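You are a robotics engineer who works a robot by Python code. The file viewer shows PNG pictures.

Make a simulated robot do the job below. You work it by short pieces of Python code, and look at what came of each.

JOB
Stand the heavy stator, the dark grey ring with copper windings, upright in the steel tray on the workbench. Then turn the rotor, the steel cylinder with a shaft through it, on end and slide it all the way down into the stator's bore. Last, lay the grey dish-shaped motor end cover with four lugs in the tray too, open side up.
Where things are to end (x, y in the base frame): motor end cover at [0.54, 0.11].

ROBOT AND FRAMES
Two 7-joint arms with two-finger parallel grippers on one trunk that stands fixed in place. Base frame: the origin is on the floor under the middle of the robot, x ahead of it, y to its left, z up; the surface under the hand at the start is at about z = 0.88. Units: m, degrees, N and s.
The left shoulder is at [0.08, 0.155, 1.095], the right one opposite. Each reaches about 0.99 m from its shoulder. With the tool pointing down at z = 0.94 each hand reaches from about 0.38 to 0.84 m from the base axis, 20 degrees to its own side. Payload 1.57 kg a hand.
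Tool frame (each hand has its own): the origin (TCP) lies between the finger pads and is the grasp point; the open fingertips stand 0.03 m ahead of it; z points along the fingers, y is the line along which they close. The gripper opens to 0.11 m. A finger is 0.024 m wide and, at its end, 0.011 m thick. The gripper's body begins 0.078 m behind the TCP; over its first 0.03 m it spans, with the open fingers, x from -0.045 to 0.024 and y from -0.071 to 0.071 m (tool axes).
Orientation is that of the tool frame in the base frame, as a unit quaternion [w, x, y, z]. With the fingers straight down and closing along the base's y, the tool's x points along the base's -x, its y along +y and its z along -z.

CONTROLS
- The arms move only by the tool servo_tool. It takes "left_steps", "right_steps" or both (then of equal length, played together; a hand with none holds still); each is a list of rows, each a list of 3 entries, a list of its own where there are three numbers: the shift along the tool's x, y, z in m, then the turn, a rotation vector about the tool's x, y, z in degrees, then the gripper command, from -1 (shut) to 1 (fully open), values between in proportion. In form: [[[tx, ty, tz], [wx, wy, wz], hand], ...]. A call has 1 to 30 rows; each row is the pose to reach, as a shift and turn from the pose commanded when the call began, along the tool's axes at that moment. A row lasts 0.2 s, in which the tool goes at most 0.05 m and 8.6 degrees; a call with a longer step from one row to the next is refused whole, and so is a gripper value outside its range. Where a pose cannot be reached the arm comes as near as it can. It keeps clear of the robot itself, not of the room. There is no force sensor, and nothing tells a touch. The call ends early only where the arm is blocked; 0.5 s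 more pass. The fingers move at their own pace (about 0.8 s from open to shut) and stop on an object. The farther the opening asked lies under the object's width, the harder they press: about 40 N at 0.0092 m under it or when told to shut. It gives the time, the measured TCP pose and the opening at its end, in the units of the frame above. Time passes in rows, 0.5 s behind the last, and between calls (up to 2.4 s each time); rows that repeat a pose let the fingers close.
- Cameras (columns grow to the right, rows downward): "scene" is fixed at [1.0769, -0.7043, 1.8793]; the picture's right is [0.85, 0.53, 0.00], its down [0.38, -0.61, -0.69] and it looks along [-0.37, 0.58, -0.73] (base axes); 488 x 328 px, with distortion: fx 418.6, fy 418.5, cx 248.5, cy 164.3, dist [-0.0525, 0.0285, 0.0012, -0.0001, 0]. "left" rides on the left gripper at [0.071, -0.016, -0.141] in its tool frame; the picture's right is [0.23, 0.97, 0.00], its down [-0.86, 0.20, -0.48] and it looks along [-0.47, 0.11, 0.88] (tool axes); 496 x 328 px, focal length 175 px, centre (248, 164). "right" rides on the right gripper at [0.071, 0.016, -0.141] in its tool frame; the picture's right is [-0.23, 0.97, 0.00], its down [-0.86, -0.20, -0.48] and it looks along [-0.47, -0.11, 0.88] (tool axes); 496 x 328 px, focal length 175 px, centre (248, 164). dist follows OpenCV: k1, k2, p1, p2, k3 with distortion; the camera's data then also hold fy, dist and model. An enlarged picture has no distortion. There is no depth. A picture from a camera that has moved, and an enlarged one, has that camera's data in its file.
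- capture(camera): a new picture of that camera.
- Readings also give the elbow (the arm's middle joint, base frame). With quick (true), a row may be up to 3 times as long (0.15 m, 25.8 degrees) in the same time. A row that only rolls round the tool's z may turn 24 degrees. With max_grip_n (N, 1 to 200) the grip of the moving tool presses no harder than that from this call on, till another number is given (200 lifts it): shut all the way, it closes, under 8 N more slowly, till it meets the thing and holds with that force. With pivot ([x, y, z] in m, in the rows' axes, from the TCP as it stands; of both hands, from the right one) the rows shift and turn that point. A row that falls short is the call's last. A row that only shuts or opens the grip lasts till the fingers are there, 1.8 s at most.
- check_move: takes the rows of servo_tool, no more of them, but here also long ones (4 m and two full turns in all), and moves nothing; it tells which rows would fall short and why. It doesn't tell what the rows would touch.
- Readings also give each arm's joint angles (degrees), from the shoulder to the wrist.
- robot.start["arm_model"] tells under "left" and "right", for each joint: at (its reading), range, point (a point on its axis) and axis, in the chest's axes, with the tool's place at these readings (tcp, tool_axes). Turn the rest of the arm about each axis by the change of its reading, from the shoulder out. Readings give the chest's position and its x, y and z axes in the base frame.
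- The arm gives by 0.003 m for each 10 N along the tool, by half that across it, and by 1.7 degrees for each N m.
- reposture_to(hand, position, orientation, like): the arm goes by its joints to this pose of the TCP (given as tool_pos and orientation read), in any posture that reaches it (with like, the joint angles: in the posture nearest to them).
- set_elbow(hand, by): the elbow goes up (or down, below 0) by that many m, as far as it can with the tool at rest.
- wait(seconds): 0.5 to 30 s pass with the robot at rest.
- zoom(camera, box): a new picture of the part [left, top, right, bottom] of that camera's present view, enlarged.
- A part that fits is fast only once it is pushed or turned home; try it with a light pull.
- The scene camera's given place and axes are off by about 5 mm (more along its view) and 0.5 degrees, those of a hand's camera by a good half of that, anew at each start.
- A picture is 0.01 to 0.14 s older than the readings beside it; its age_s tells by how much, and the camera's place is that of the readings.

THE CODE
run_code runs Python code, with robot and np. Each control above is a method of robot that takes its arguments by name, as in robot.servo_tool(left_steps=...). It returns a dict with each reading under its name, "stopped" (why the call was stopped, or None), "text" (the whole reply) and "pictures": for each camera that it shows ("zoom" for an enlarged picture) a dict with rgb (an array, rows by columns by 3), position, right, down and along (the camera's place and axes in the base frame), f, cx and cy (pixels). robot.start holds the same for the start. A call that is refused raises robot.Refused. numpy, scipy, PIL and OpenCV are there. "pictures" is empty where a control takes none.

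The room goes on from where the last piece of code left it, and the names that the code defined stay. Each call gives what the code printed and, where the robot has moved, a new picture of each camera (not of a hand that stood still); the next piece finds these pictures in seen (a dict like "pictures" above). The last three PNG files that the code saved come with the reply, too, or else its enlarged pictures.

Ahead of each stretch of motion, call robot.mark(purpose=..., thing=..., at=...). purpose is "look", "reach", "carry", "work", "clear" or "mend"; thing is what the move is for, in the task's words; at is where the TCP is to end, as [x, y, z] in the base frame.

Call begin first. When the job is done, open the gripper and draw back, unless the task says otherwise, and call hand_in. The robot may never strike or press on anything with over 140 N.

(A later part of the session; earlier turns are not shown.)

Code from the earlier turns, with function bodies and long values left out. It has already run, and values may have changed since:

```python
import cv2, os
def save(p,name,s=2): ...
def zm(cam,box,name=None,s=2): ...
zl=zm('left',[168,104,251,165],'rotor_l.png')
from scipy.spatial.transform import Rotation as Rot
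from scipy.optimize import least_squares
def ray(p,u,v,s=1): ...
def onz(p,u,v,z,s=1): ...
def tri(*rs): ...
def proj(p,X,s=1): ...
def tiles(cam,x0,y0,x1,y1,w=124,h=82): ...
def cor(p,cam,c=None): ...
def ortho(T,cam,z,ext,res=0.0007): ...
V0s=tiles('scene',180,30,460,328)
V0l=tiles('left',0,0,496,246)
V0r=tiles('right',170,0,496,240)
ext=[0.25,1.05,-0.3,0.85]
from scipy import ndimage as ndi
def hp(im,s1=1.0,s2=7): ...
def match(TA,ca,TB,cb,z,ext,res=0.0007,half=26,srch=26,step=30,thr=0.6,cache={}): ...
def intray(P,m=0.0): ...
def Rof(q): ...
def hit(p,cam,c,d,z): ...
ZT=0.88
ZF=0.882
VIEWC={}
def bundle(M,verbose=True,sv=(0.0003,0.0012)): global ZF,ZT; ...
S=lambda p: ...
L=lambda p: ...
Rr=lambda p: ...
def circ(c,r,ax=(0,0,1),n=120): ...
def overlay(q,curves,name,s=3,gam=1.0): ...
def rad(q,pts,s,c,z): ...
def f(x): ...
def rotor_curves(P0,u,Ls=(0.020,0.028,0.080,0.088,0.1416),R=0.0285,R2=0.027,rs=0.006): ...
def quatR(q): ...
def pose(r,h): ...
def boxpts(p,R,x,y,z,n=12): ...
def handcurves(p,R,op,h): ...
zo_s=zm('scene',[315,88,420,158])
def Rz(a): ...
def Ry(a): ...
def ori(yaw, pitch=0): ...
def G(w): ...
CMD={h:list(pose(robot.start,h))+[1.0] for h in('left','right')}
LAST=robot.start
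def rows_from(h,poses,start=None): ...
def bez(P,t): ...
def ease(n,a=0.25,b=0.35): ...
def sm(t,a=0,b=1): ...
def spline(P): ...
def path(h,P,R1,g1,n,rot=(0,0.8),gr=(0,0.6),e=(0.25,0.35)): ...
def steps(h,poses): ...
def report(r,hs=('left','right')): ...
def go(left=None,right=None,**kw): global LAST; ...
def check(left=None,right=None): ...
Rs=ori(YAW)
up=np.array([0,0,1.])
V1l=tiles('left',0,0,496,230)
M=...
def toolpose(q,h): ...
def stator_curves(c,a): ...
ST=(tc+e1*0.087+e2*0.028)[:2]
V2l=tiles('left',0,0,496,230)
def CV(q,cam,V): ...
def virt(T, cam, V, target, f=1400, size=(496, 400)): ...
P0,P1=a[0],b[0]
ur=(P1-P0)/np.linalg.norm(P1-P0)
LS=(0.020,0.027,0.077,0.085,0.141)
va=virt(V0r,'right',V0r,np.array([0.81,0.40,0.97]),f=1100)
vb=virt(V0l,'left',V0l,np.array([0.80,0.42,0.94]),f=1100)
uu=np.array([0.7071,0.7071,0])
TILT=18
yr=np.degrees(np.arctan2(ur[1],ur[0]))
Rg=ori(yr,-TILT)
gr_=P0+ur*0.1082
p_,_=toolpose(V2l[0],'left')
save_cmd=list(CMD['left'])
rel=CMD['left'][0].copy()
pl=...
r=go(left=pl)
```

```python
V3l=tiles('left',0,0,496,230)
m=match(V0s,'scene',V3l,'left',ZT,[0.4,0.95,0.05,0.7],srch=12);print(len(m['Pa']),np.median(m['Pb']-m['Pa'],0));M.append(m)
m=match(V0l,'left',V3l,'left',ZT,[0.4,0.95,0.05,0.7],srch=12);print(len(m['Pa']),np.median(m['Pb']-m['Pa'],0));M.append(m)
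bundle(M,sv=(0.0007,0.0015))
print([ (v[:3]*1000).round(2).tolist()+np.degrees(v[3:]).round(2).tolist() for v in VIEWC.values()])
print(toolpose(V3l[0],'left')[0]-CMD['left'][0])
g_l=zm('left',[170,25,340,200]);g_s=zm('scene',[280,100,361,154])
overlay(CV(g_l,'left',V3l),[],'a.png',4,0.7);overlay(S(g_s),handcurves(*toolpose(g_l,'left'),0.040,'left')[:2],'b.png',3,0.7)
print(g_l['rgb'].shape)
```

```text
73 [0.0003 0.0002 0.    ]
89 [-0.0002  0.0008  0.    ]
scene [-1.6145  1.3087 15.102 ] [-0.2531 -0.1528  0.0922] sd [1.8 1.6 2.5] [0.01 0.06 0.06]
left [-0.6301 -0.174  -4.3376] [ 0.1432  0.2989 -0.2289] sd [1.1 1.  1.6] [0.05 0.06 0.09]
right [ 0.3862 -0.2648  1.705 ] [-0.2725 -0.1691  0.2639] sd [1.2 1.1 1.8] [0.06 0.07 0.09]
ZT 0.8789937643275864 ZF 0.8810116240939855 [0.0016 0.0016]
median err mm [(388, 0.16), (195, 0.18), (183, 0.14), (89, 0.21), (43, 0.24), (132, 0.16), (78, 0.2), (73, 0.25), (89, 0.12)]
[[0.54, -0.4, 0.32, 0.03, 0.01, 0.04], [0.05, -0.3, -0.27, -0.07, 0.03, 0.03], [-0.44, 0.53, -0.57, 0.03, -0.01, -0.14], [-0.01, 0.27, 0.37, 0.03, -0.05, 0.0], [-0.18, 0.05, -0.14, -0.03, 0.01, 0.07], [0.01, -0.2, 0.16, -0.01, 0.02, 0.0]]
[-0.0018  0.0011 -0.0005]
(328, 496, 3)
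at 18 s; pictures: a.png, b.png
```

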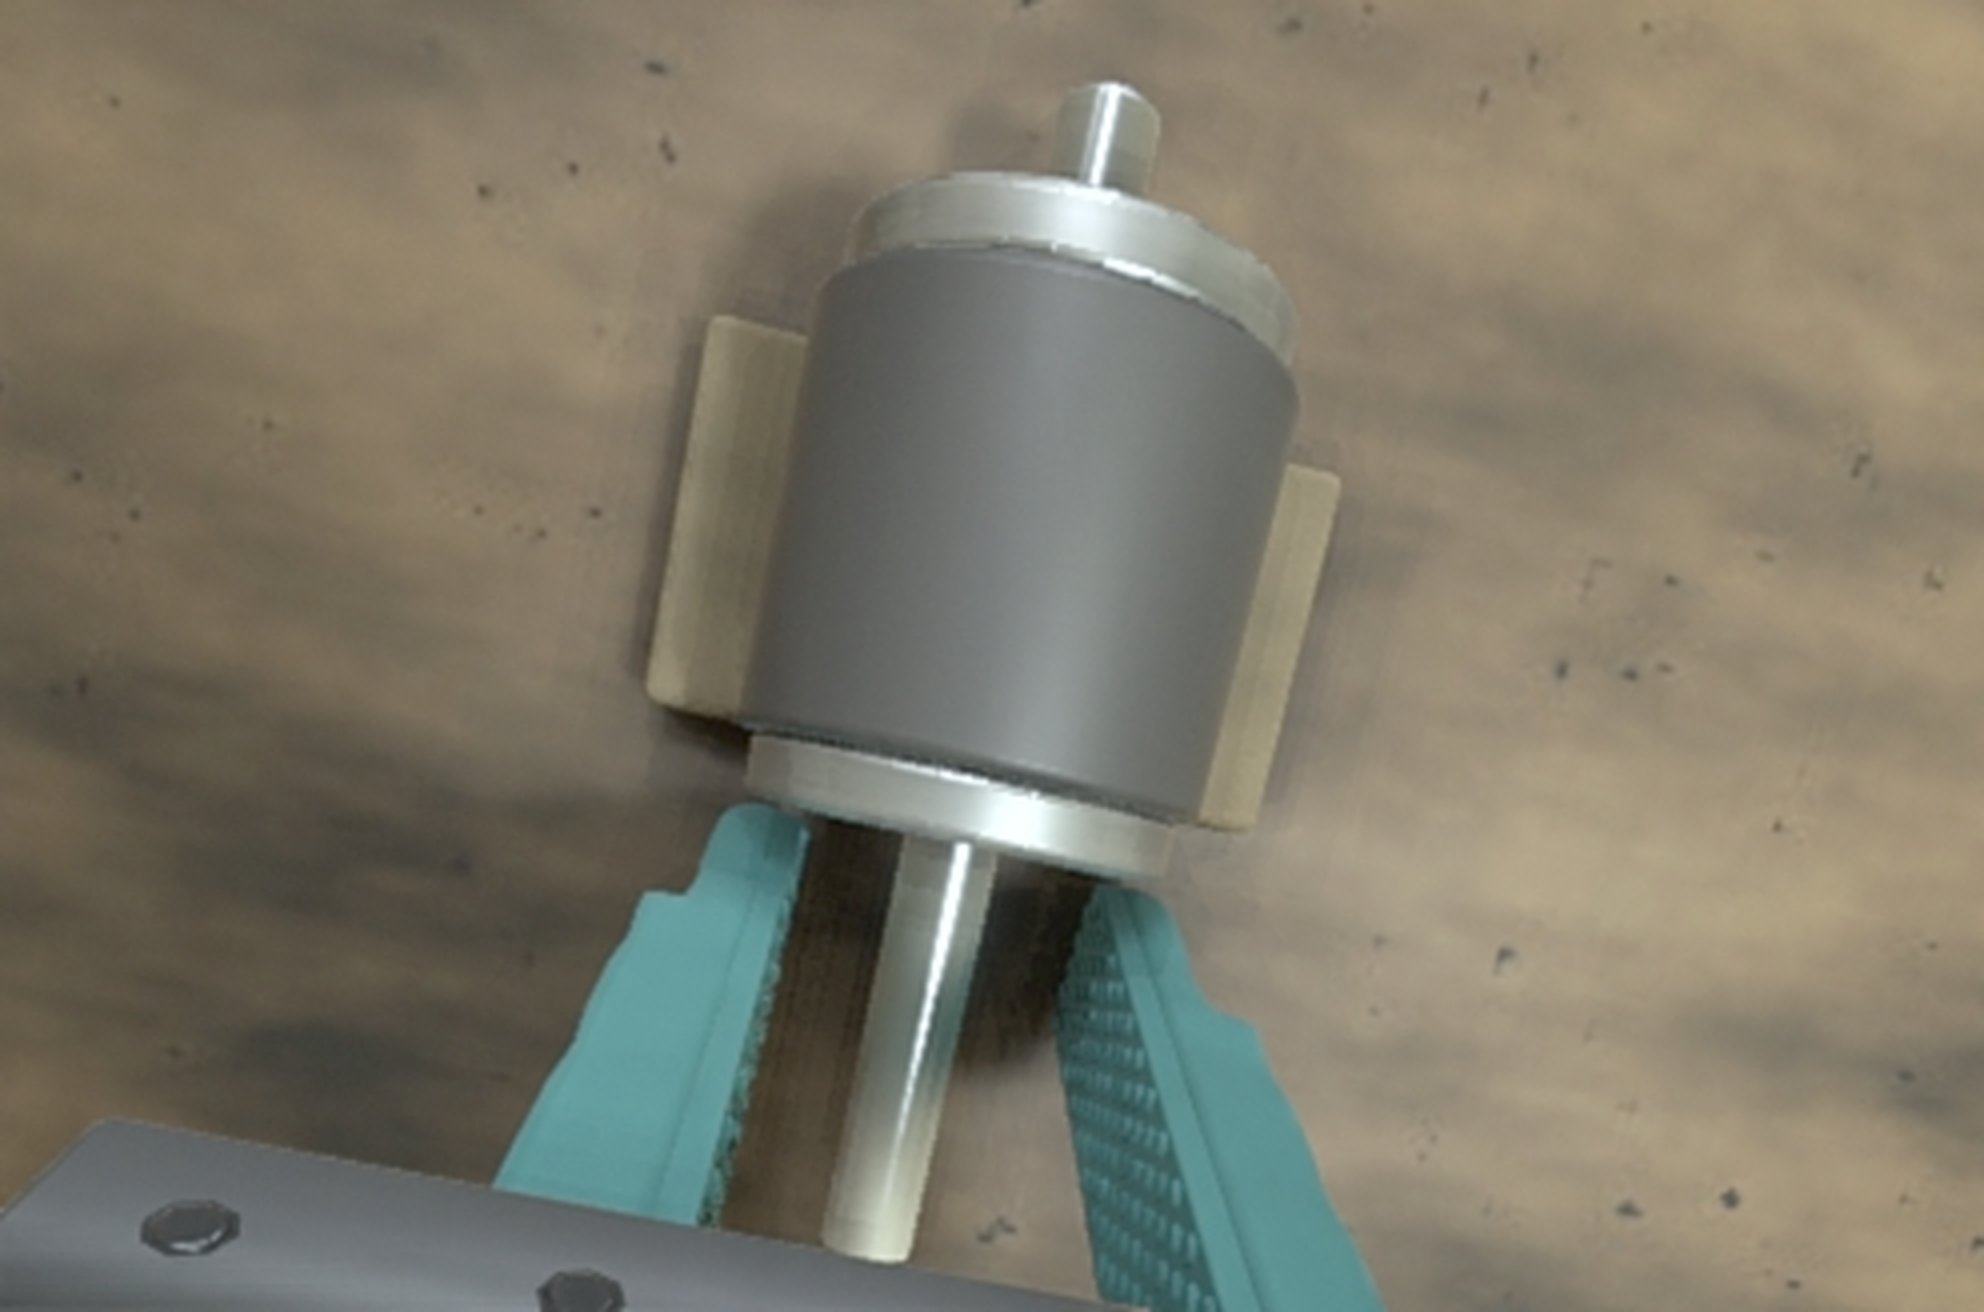

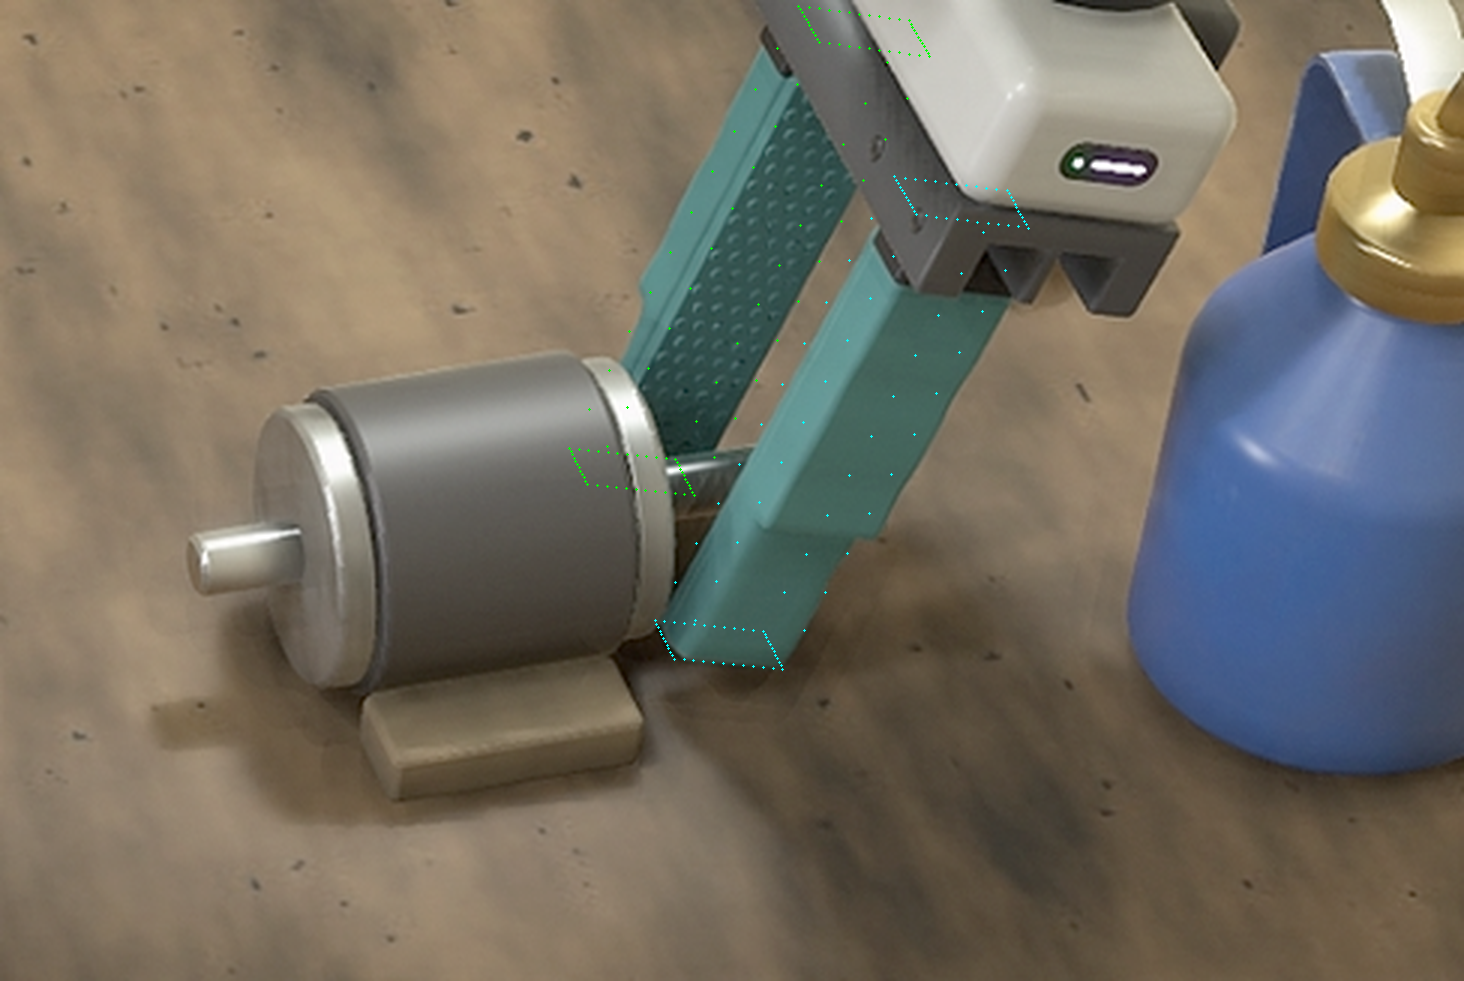

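```python
AM=robot.start['arm_model'];CP=np.array([0.0838,0.0,1.0948]);CR=Rot.from_rotvec([0,0.0035,0]).as_matrix()
def fk(h,q):
    m=AM[h];R=np.eye(3);t=np.zeros(3);ax=[];pt=[]
    for i in range(7):
        a=np.array(m['axis'][i]);a/=np.linalg.norm(a);p=np.array(m['point'][i])
        ax.append(CR@R@a);pt.append(CP+CR@(R@p+t))
        Ri=Rot.from_rotvec(a*np.radians(q[i]-m['at'][i])).as_matrix()
        t=R@(p-Ri@p)+t;R=R@Ri
    P=CP+CR@(R@np.array(m['tcp'])+t);Q=CR@R@np.array(m['tool_axes']).T
    J=np.array([np.r_[np.cross(a,P-p),a] for a,p in zip(ax,pt)]).T
    return P,Q,J,pt
def track(h,q,poses):
    q=np.array(q,float);out=[]
    for p,R,g in poses:
        for it in range(60):
            P,Q,J,pt=fk(h,q);e=np.r_[p-P,Rot.from_matrix(R@Q.T).as_rotvec()]
            if np.linalg.norm(e)<1e-4:break
            e*=min(1,0.02/np.linalg.norm(e));q+=np.degrees(J.T@np.linalg.solve(J@J.T+1e-5*np.eye(6),e))
        out.append((q.copy(),pt[3],pt[5]))
    return out
q=LAST['left_joint angles'];print(fk('left',q)[0],LAST['left_tool_pos'])
def turnpath(yaw1,n=24,yr_=(0.05,0.85)):
    p0=CMD['left'][0];Rf=ori(yaw1,90-TILT)
    # shaft axis in the tool frame: passes 0.0085 beyond the TCP
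    hov=np.r_[ST,1.087]-Rz(yaw1)@np.array([0.0085,0,0])
    f=spline([p0,p0+up*0.07-ur*0.005,p0+up*0.16-ur*0.05,hov+[0.005,0.08,0.012],hov])
    return [(f(s),ori(yr+(yaw1-yr)*sm(s,*yr_),-TILT+90*(0.5*sm(s,0.0,1.0)+0.5*s)),-1) for s in ease(n,0.25,0.3)]
for y1 in(-12,-20):
    pl=turnpath(y1);print(steps('left',pl))
    aT=Rg.T@ur
    for (p,R,g),(qq,el,wr) in zip(pl,track('left',q,pl)):
        print(p.round(3),'tip',(p+R@(Rg.T@(P0-gr_))).round(3),qq.round(0),el.round(2),wr.round(2))
    check(left=pl)
```

```text
[0.6997 0.3511 0.9196] [0.7041, 0.3509, 0.918]
(np.float64(0.0255), np.float64(8.86))
[0.705 0.351 0.919] tip [0.628 0.275 0.909] [17. 64. -9. 39.  7. 90. 24.] [0.43 0.29 1.21] [0.76 0.4  1.15]
[0.705 0.351 0.925] tip [0.628 0.275 0.915] [16. 63. -9. 40.  7. 89. 24.] [0.43 0.28 1.22] [0.76 0.4  1.16]
[0.704 0.35  0.936] tip [0.628 0.274 0.923] [16. 61. -9. 43.  6. 88. 24.] [0.43 0.28 1.23] [0.75 0.4  1.17]
[0.703 0.349 0.951] tip [0.626 0.273 0.934] [ 14.  58. -10.  47.   5.  85.  24.] [0.42 0.28 1.25] [0.74 0.39 1.19]
[0.7   0.347 0.969] tip [0.623 0.273 0.947] [ 13.  54. -10.  52.   4.  82.  24.] [0.41 0.27 1.28] [0.73 0.38 1.21]
[0.696 0.343 0.992] tip [0.618 0.274 0.962] [ 11.  49. -11.  58.   2.  77.  23.] [0.39 0.26 1.31] [0.72 0.36 1.23]
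[0.691 0.337 1.016] tip [0.61  0.275 0.977] [  8.  43. -11.  66.  -0.  71.  21.] [0.37 0.25 1.35] [0.7  0.34 1.26]
[0.683 0.329 1.039] tip [0.601 0.276 0.99 ] [  6.  37. -12.  74.  -3.  64.  19.] [0.34 0.23 1.38] [0.67 0.32 1.28]
[0.676 0.313 1.057] tip [0.595 0.27  0.999] [  3.  31. -12.  82.  -7.  56.  17.] [0.31 0.22 1.41] [0.64 0.29 1.3 ]
[0.671 0.291 1.07 ] tip [0.593 0.26  1.002] [  0.  26. -11.  90. -10.  48.  16.] [0.29 0.22 1.43] [0.61 0.27 1.3 ]
[0.668 0.267 1.078] tip [0.594 0.247 1.001] [ -2.  21. -10.  98. -13.  38.  15.] [0.26 0.21 1.44] [0.58 0.24 1.3 ]
[0.665 0.242 1.084] tip [0.599 0.231 0.999] [ -3.  18.  -9. 105. -15.  29.  13.] [0.24 0.21 1.45] [0.55 0.22 1.3 ]
[0.664 0.217 1.087] tip [0.606 0.214 0.995] [ -4.  15.  -8. 111. -17.  19.  12.] [0.22 0.21 1.46] [0.52 0.21 1.29]
[0.662 0.192 1.09 ] tip [0.615 0.193 0.992] [ -4.  13.  -7. 116. -18.   9.  10.] [0.21 0.21 1.46] [0.5  0.2  1.27]
[0.66  0.166 1.092] tip [0.624 0.17  0.989] [ -5.  13.  -7. 121. -20.  -1.   9.] [0.2  0.21 1.47] [0.48 0.19 1.26]
[0.659 0.141 1.093] tip [0.633 0.145 0.987] [ -9.  13. -10. 125. -19. -11.   7.] [0.2  0.2  1.47] [0.47 0.17 1.24]
[0.657 0.116 1.093] tip [0.641 0.119 0.986] [-13.  14. -12. 128. -15. -20.   3.] [0.21 0.19 1.47] [0.45 0.16 1.22]
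[0.656 0.093 1.093] tip [0.648 0.094 0.984] [-17.  15. -13. 131.  -9. -28.  -0.] [0.22 0.18 1.46] [0.44 0.14 1.2 ]
[0.655 0.073 1.092] tip [0.653 0.074 0.983] [-20.  17. -14. 133.  -5. -34.  -3.] [0.22 0.17 1.46] [0.44 0.12 1.19]
[0.654 0.057 1.09 ] tip [0.656 0.057 0.982] [-22.  18. -14. 134.  -1. -38.  -4.] [0.23 0.16 1.46] [0.43 0.1  1.18]
[0.653 0.045 1.089] tip [0.658 0.044 0.981] [-24.  19. -13. 134.   1. -42.  -5.] [0.24 0.15 1.46] [0.43 0.09 1.17]
[0.652 0.036 1.088] tip [0.66  0.035 0.98 ] [-25.  20. -13. 134.   3. -44.  -6.] [0.24 0.15 1.46] [0.43 0.08 1.17]
[0.652 0.031 1.087] tip [0.66  0.029 0.979] [-25.  21. -13. 134.   3. -45.  -6.] [0.24 0.14 1.45] [0.43 0.08 1.16]
[0.652 0.029 1.087] tip [0.661 0.027 0.979] [-25.  21. -13. 134.   4. -45.  -6.] [0.24 0.14 1.45] [0.43 0.08 1.16]
every row is in reach
(np.float64(0.0254), np.float64(9.46))
[0.705 0.351 0.919] tip [0.628 0.275 0.909] [17. 64. -9. 39.  7. 90. 24.] [0.43 0.29 1.21] [0.76 0.4  1.15]
[0.705 0.351 0.925] tip [0.628 0.275 0.915] [16. 63. -9. 40.  7. 89. 24.] [0.43 0.28 1.22] [0.76 0.4  1.16]
[0.704 0.35  0.936] tip [0.628 0.274 0.923] [16. 61. -9. 43.  6. 88. 24.] [0.43 0.28 1.23] [0.75 0.4  1.17]
[0.703 0.349 0.951] tip [0.626 0.274 0.934] [ 14.  58. -10.  47.   5.  85.  24.] [0.42 0.28 1.25] [0.74 0.39 1.19]
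[0.7   0.347 0.969] tip [0.623 0.273 0.947] [ 13.  54. -10.  52.   4.  82.  24.] [0.41 0.27 1.28] [0.73 0.38 1.21]
[0.696 0.343 0.992] tip [0.617 0.275 0.962] [ 11.  49. -11.  58.   2.  77.  22.] [0.39 0.26 1.31] [0.72 0.36 1.23]
[0.691 0.337 1.016] tip [0.609 0.277 0.977] [  8.  43. -11.  66.  -1.  71.  20.] [0.37 0.25 1.35] [0.7  0.34 1.26]
[0.683 0.329 1.039] tip [0.6   0.279 0.99 ] [  6.  37. -11.  74.  -4.  64.  17.] [0.34 0.24 1.38] [0.67 0.32 1.28]
[0.676 0.313 1.057] tip [0.593 0.274 0.999] [  4.  31. -11.  82.  -7.  56.  15.] [0.31 0.23 1.41] [0.64 0.3  1.3 ]
[0.672 0.291 1.07 ] tip [0.591 0.265 1.002] [  2.  26. -10.  90.  -9.  47.  12.] [0.28 0.22 1.43] [0.61 0.27 1.3 ]
[0.668 0.268 1.078] tip [0.593 0.253 1.001] [  1.  21.  -8.  98. -11.  38.   9.] [0.26 0.22 1.44] [0.58 0.25 1.3 ]
[0.666 0.243 1.084] tip [0.598 0.238 0.998] [  1.  18.  -6. 104. -11.  28.   4.] [0.24 0.22 1.45] [0.55 0.23 1.3 ]
[0.664 0.218 1.087] tip [0.606 0.22  0.995] [  4.  15.  -1. 110.  -9.  19.  -3.] [0.22 0.22 1.46] [0.52 0.22 1.29]
[0.662 0.193 1.09 ] tip [0.616 0.199 0.992] [ 12.  14.   8. 116.  -3.  10. -13.] [0.21 0.23 1.46] [0.5  0.22 1.27]
[0.661 0.167 1.092] tip [0.625 0.176 0.989] [ 28.  14.  27. 120.   1.   2. -23.] [0.2  0.26 1.46] [0.49 0.21 1.26]
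[0.659 0.142 1.093] tip [0.634 0.149 0.987] [ 39.  17.  42. 124.  -2.  -6. -24.] [0.2  0.28 1.45] [0.47 0.2  1.24]
[0.657 0.117 1.093] tip [0.642 0.122 0.986] [ 42.  19.  47. 127.  -5. -15. -23.] [0.21 0.29 1.44] [0.46 0.19 1.22]
[0.656 0.094 1.093] tip [0.649 0.096 0.984] [ 40.  20.  46. 129.  -4. -23. -24.] [0.22 0.29 1.44] [0.45 0.17 1.2 ]
[0.655 0.074 1.092] tip [0.653 0.075 0.983] [ 36.  22.  45. 131.  -2. -29. -26.] [0.23 0.29 1.43] [0.45 0.15 1.19]
[0.654 0.058 1.09 ] tip [0.656 0.058 0.982] [ 34.  23.  45. 132.  -0. -34. -27.] [0.25 0.29 1.43] [0.44 0.14 1.18]
[0.653 0.046 1.089] tip [0.658 0.044 0.981] [ 31.  25.  44. 133.   1. -38. -28.] [0.26 0.28 1.42] [0.44 0.12 1.17]
[0.653 0.037 1.088] tip [0.66  0.035 0.98 ] [ 30.  26.  44. 134.   2. -40. -29.] [0.26 0.28 1.42] [0.44 0.12 1.17]
[0.652 0.032 1.087] tip [0.66  0.029 0.979] [ 29.  26.  44. 134.   2. -42. -30.] [0.27 0.28 1.42] [0.44 0.11 1.16]
[0.652 0.03  1.087] tip [0.661 0.027 0.979] [ 29.  26.  44. 134.   3. -42. -30.] [0.27 0.28 1.42] [0.43 0.11 1.16]
every row is in reach
at 18 s; pictures: scene
```

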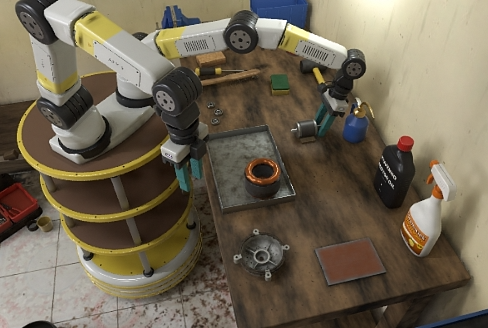

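```python
def edgefit(views,model,x0,free,W=(8,5,3),sig=1.0,prior=None,verbose=True):
    # model(x,q)-> list of (N,3) curves seen from camera q; edges are searched along the curves' normals
    x=np.array(x0,float)
    ims=[cv2.GaussianBlur(np.sqrt(q['rgb'].astype(np.float32)+4),(0,0),sig) for q in views]
    for w in W:
        obs=[]
        for vi,(q,im) in enumerate(zip(views,ims)):
            for ci,cv_ in enumerate(model(x,q,vi)):
                uv=proj(q,cv_);t=np.gradient(uv,axis=0);t/=np.linalg.norm(t,axis=1)[:,None];n=np.stack([t[:,1],-t[:,0]],1)
                ss=np.arange(-w,w+0.01,0.25);P=(uv[:,None]+ss[None,:,None]*n[:,None]).astype(np.float32)
                pr=cv2.remap(im,P[...,0],P[...,1],cv2.INTER_CUBIC)
                pr=ndi.uniform_filter1d(pr,3,axis=0,mode='nearest')
                g=np.linalg.norm(ndi.gaussian_filter1d(pr,1.5,axis=1,order=1,mode='nearest'),axis=2);k=g.argmax(1)
                ok=(k>1)&(k<len(ss)-2)&(g.max(1)>0.02)&(uv[:,0]>w)&(uv[:,1]>w)&(uv[:,0]<im.shape[1]-w)&(uv[:,1]<im.shape[0]-w)
                obs.append((vi,ci,uv+ss[k][:,None]*n,n,ok))
        def res(y,raw=False):
            xx=x.copy();xx[free]=y;cs=[model(xx,q,vi) for vi,q in enumerate(views)];r=[]
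            for vi,ci,p,n,ok in obs:
                q=views[vi];c=cs[vi][ci];dep=((c-q['position'])@q['along'])
                r.append((((proj(q,c)-p)*n).sum(1)*dep/q['f']*1000)[ok])
            if raw:return r
            r=np.concatenate(r)
            return r if prior is None else np.r_[r,prior(xx)]
        s=least_squares(res,x[free],loss='cauchy',f_scale=0.25,x_scale=0.001);x[free]=s.x
    if verbose:print([(o[0],o[1],len(r),round(float(np.median(r)),2) if len(r) else None,round(float(np.median(np.abs(r))),2) if len(r) else None) for o,r in zip(obs,res(x[free],True))])
    return x
def frame(c,a,q):
    a=a/np.linalg.norm(a);v=q['position']-c;v=v-a*(v@a);D=np.linalg.norm(v);v/=D;return a,v,np.cross(a,v),D
def arc(c,a,r,q,t0,t1,n=40):
    a,v,w,D=frame(c,a,q);t=np.radians(np.linspace(t0,t1,n));return c+r*(np.outer(np.cos(t),v)+np.outer(np.sin(t),w))
def side(c,a,r,q,s0,s1,sg,n=25):
    a,v,w,D=frame(c,a,q);th=np.arccos(r/D);return c+r*(np.cos(th)*v+sg*np.sin(th)*w)+np.outer(np.linspace(s0,s1,n),a)
st_s=zm('scene',[222,150,303,204]);st_r=zm('right',[345,20,455,130])
V1r_b=tiles('right',240,0,496,230)
m=match(V0s,'scene',V1r_b,'right',ZT,ext,srch=10);M.append(m);bundle(M,sv=(0.0007,0.0015))
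def stm(x,q,vi):
    c=np.array([x[0],x[1],x[2]])
    return [side(c,up,x[3],q,-0.047,-0.004,1),side(c,up,x[3],q,-0.047,-0.004,-1),arc(c-up*0.05,up,x[3],q,-65,65)]
vs=[S(st_s),CV(st_r,'right',V1r_b)]
xs=edgefit(vs,stm,[ST[0],ST[1],ZF+0.066,0.0549],[0,1,2,3],W=(12,6,3));print(xs)
for v,n in zip(vs,'ab'):overlay(v,stator_curves(xs[:3],up),n+'.png',3,0.6)
```

```text
scene [-1.7443  1.2155 15.2481] [-0.2545 -0.1476  0.0934] sd [1.8 1.6 2.5] [0.01 0.06 0.06]
left [-0.6102 -0.1788 -4.3597] [ 0.1427  0.2975 -0.2256] sd [1.1 1.  1.6] [0.05 0.06 0.08]
right [ 0.4459 -0.2269  1.8414] [-0.2649 -0.186   0.2719] sd [1.2 1.1 1.8] [0.05 0.07 0.09]
ZT 0.8790483743896395 ZF 0.8810607094577793 [0.0016 0.0016]
median err mm [(388, 0.16), (195, 0.18), (183, 0.14), (89, 0.21), (43, 0.24), (132, 0.16), (78, 0.2), (73, 0.25), (89, 0.12), (131, 0.14)]
[(0, 0, 25, 0.06, 0.06), (0, 1, 25, 0.12, 0.37), (0, 2, 40, -0.01, 0.65), (1, 0, 0, None, None), (1, 1, 25, -0.06, 0.06), (1, 2, 40, 0.04, 0.48)]
[0.6617 0.0294 0.9429 0.0546]
at 18 s; pictures: a.png, b.png
```

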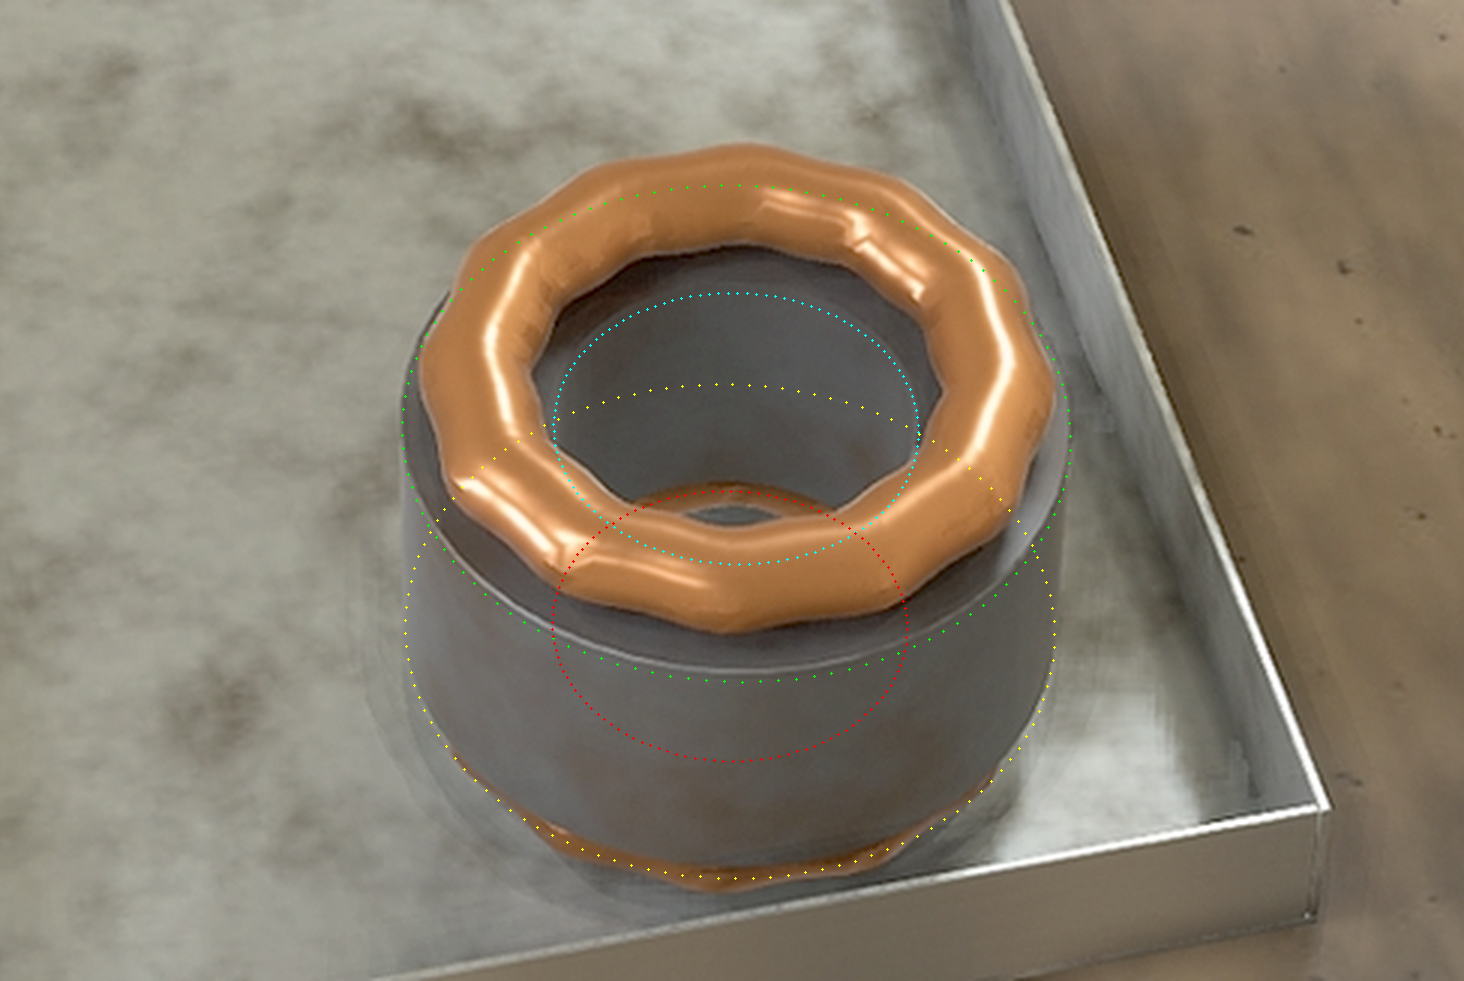

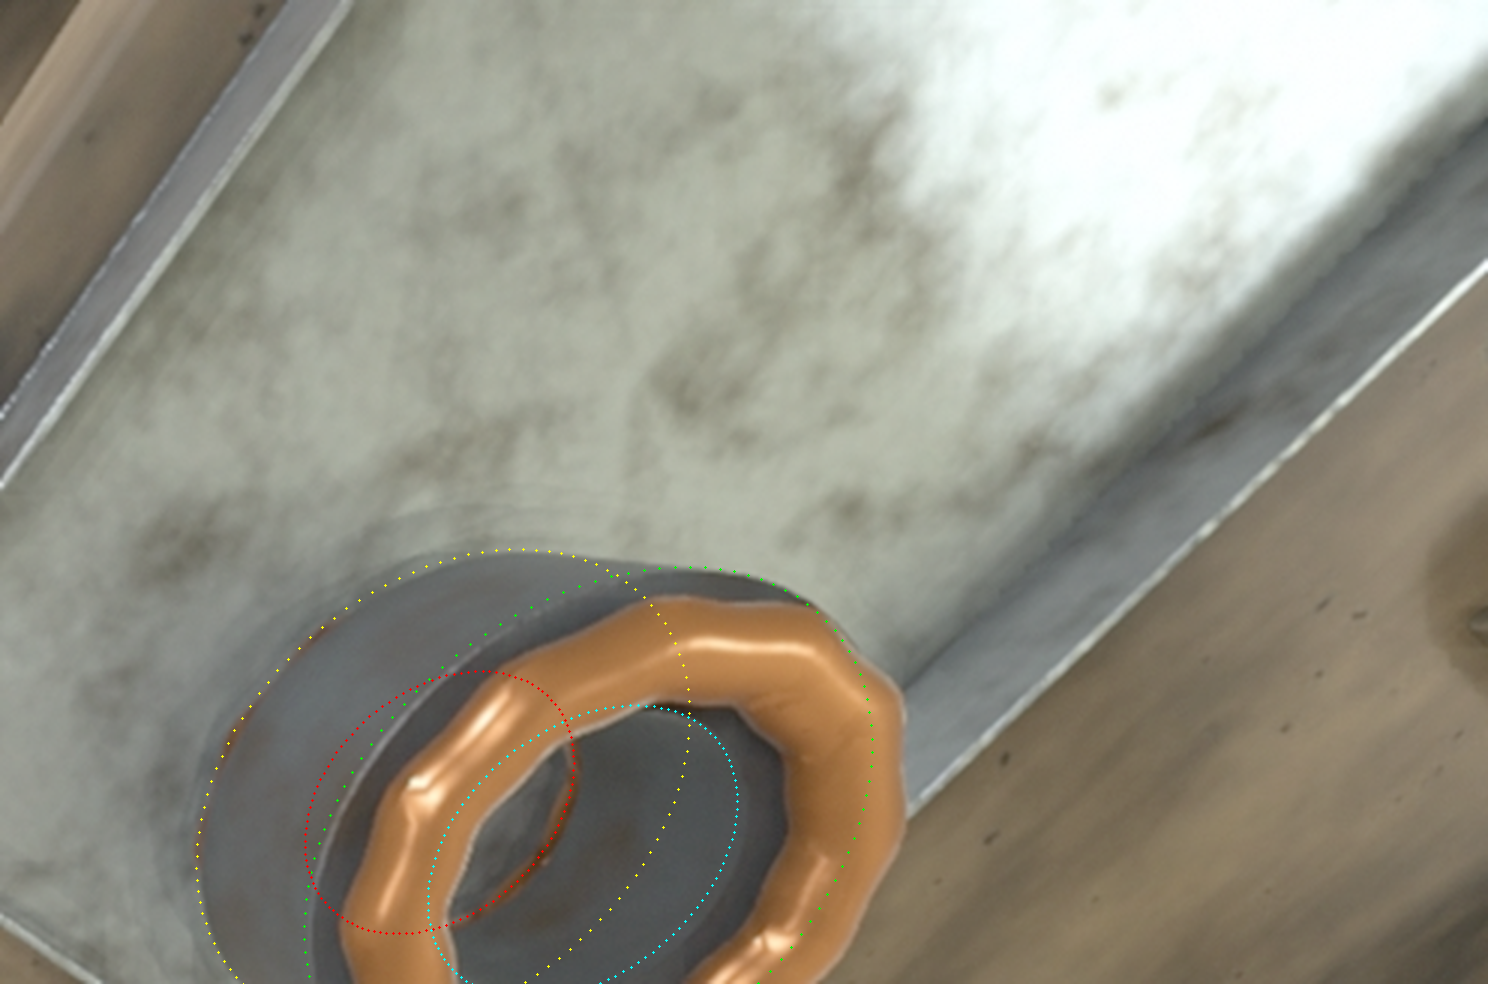

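```python
st_r=zm('right',[340,70,450,145])
def stm(x,q,vi):
    c=np.array([x[0],x[1],x[2]])
    return [side(c,up,x[3],q,-0.047,-0.004,1),side(c,up,x[3],q,-0.047,-0.004,-1),arc(c,up,x[3],q,-50,50)]
vs=[S(st_s),CV(st_r,'right',V1r_b)]
xs=edgefit(vs,stm,[ST[0],ST[1],ZF+0.066,0.0549],[0,1,2,3],W=(4,3,2));print(xs)
for v,n in zip(vs,'ab'):overlay(v,stator_curves(xs[:3],up),n+'.png',3,0.6)
def axis_of(x): 
    a=x[3:6]/np.linalg.norm(x[3:6]);return x[:3],a
def rom(x,q,vi):
    c,a=axis_of(x);out=[side(c,a,x[6],q,0.030,0.074,1),side(c,a,x[6],q,0.030,0.074,-1)]
    if vi==0: out+=[side(c,a,x[7],q,0.09,0.135,1),side(c,a,x[7],q,0.09,0.135,-1)]
    return out
vr2=[CV(g_l,'left',V3l),S(g_s),virt(V1l,'left',V1l,(P0+P1)/2,f=700,size=(496,440)),CV(zl,'left',V0l)]
xr=edgefit(vr2,rom,np.r_[P0[:2],0.9085,ur,0.029,0.006],[1,2,4,5,6,7],W=(6,4,3));print(xr)
overlay(vr2[0],rotor_curves(*axis_of(xr),LS,R=xr[6],R2=0.027,rs=xr[7]),'c.png',3,0.7)
```

```text
[(0, 0, 24, -0.11, 0.11), (0, 1, 25, 0.41, 0.53), (0, 2, 40, 0.12, 0.12), (1, 0, 25, 0.08, 0.09), (1, 1, 25, -0.21, 0.21), (1, 2, 40, -0.1, 0.1)]
[0.6619 0.0287 0.9476 0.0548]
[(0, 0, 25, -0.02, 0.09), (0, 1, 25, 0.0, 0.0), (0, 2, 25, 0.01, 0.13), (0, 3, 25, 0.01, 0.01), (1, 0, 25, -0.45, 0.45), (1, 1, 25, 0.3, 0.3), (2, 0, 25, -0.01, 0.05), (2, 1, 25, -0.06, 0.07), (3, 0, 25, 0.3, 0.31), (3, 1, 25, -0.21, 0.21)]
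[0.6284 0.2751 0.9075 0.7084 0.7104 0.0018 0.0292 0.0061]
at 18 s; pictures: a.png, b.png, c.png
```

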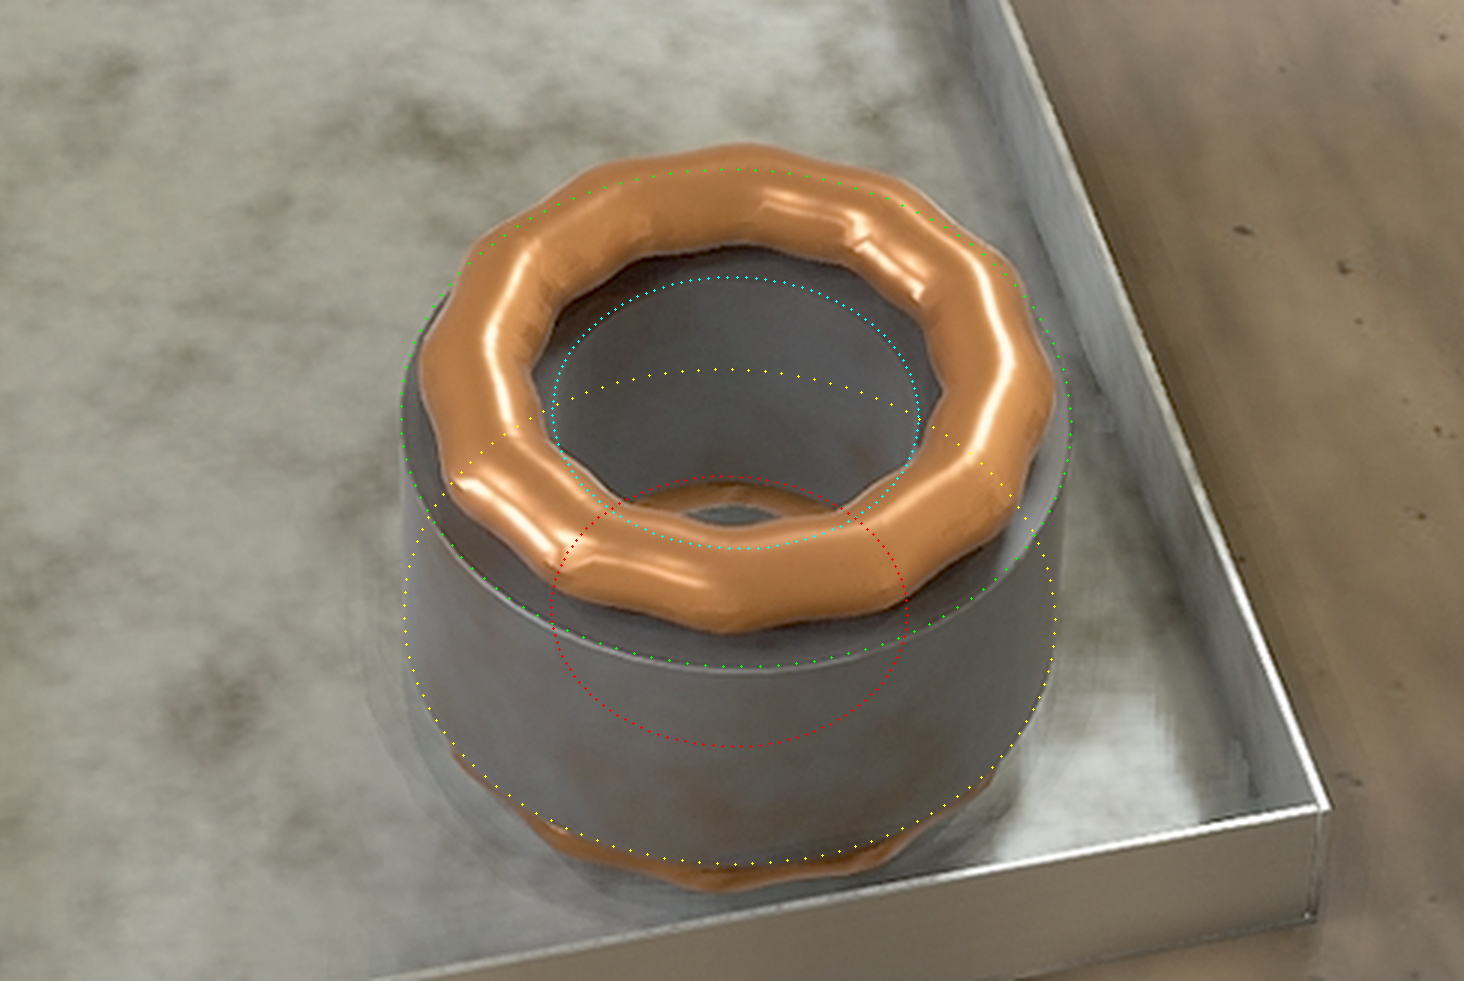

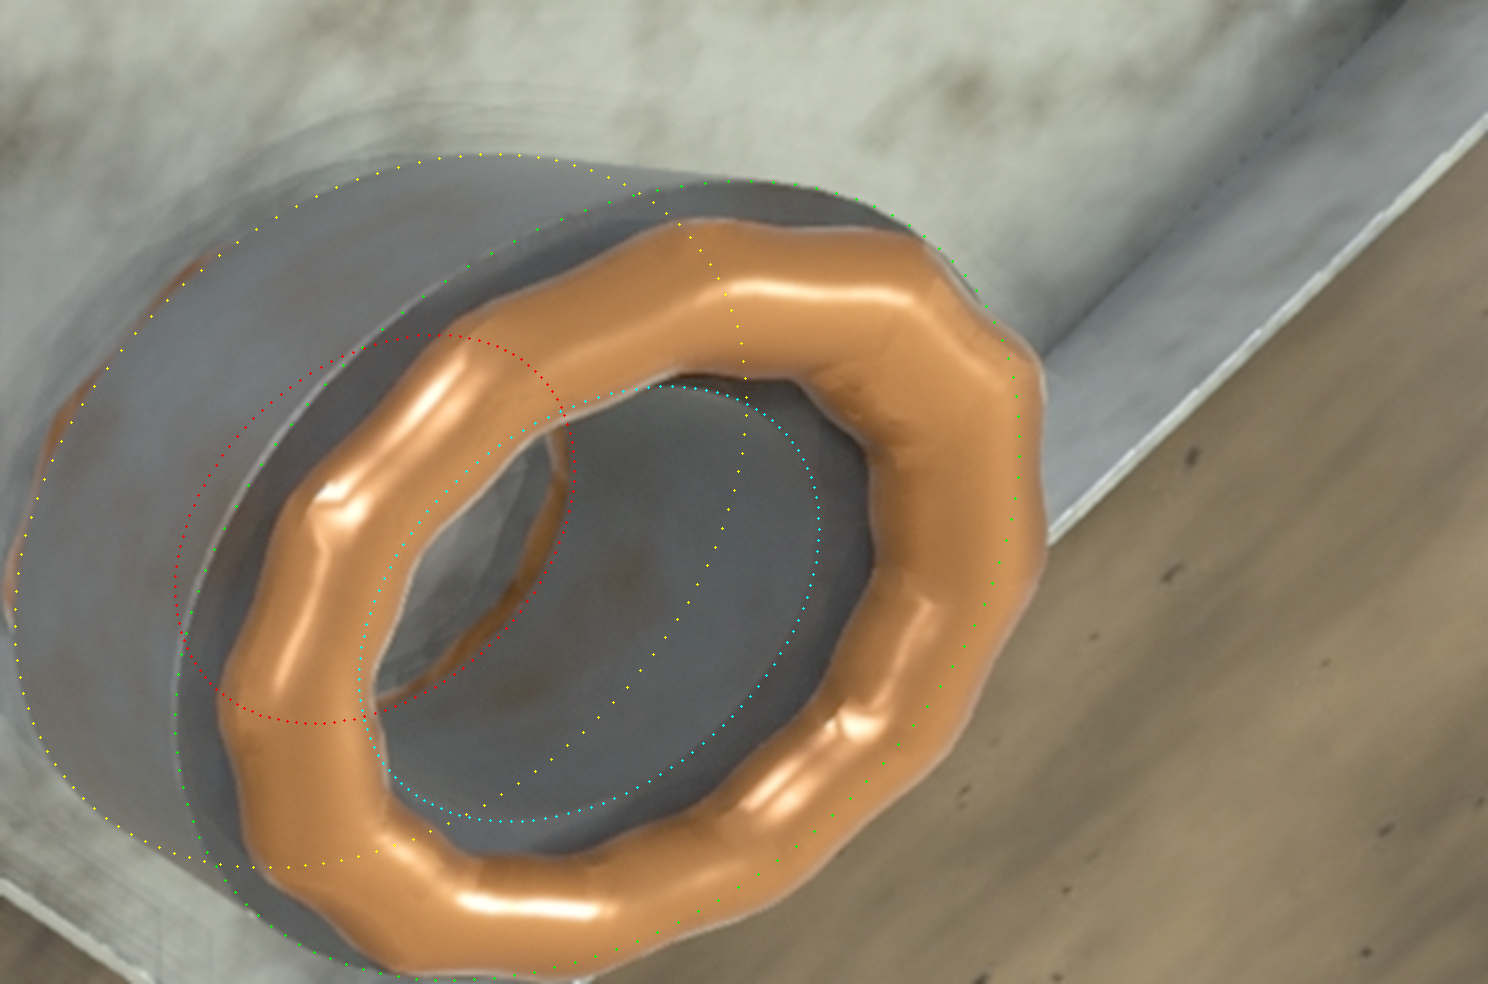

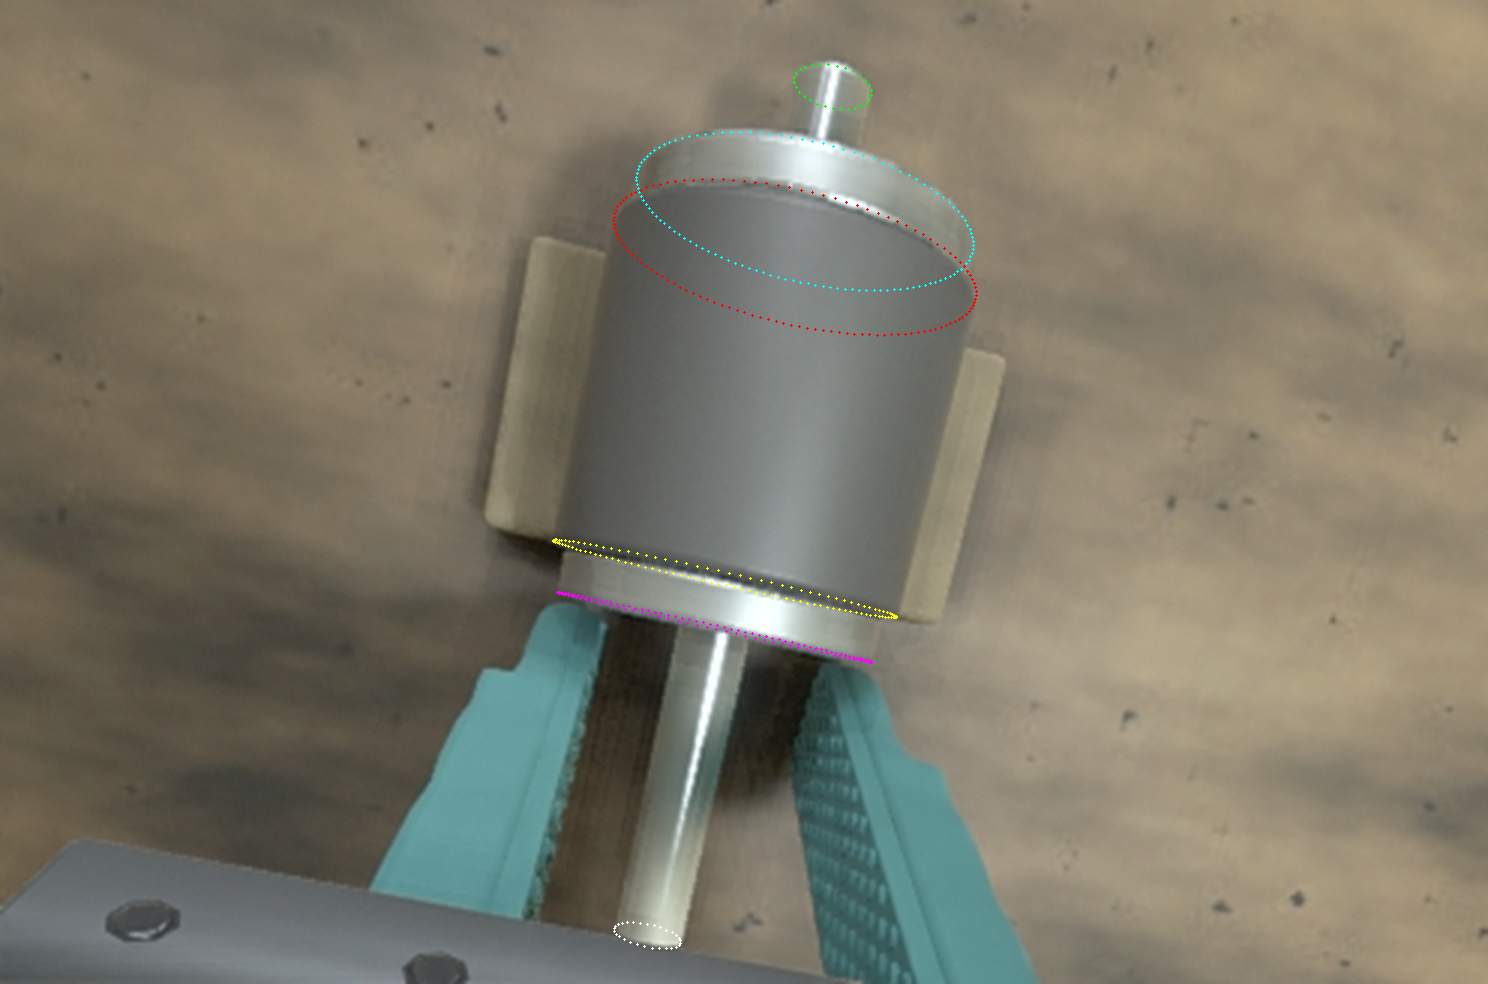

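```python
ST=xs[:2].copy()
p0=CMD['left'][0].copy()
robot.mark(purpose='reach',thing='rotor',at=p0.tolist())
r=go(left=[(p0,Rg,-1)])
assert 0.008<r['left_opening']<0.014
g_l1=zm('left',[170,25,340,200])
p1=p0+up*0.035-ur*0.004
robot.mark(purpose='carry',thing='rotor',at=p1.tolist())
r=go(left=path('left',[p1],ori(yr,-TILT+6),-1,5,rot=(0,1),e=(0.5,0.4)))
g_l2=zm('left',[170,25,340,200])
pA,RA=toolpose(g_l,'left');c,a=axis_of(xr);cT=RA.T@(c-pA);aT=RA.T@a;print(cT,aT)
def inhand(q,cT,aT):
    p,R=toolpose(q,'left');return p+R@cT,R@aT
overlay(L(g_l1),rotor_curves(*inhand(g_l1,cT,aT),LS,R=0.029,R2=0.027),'a.png',2,0.7)
overlay(L(g_l2),rotor_curves(*inhand(g_l2,cT,aT),LS,R=0.029,R2=0.027),'b.png',2,0.7)
g_s2=zm('scene',[275,92,356,146]);overlay(S(g_s2),rotor_curves(*inhand(g_l2,cT,aT),LS,R=0.029,R2=0.027),'c.png',3,0.7)
```

```text
t 18.8 stopped None
left [0.7057 0.3516 0.9167] err mm [ 0.6  0.1 -0.1] rot [ 0.01  0.18 -0.04] open 0.0116 [16.5, 63.6, -8.8, 40.4, 6.7, 89.5, 23.7] [0.4327, 0.2861, 1.2144]
t 21.1 stopped None
left [0.7013 0.3481 0.9525] err mm [-1.  -0.6  0.7] rot [ 0.22  0.25 -0.37] open 0.0116 [13.4, 54.8, -10.2, 52.1, 4.7, 81.2, 24.3] [0.4111, 0.2704, 1.2746]
[ 0.0997 -0.0022  0.0416] [-0.9506  0.0047 -0.3105]
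at 21 s; pictures: scene, left, a.png, b.png, c.png
```

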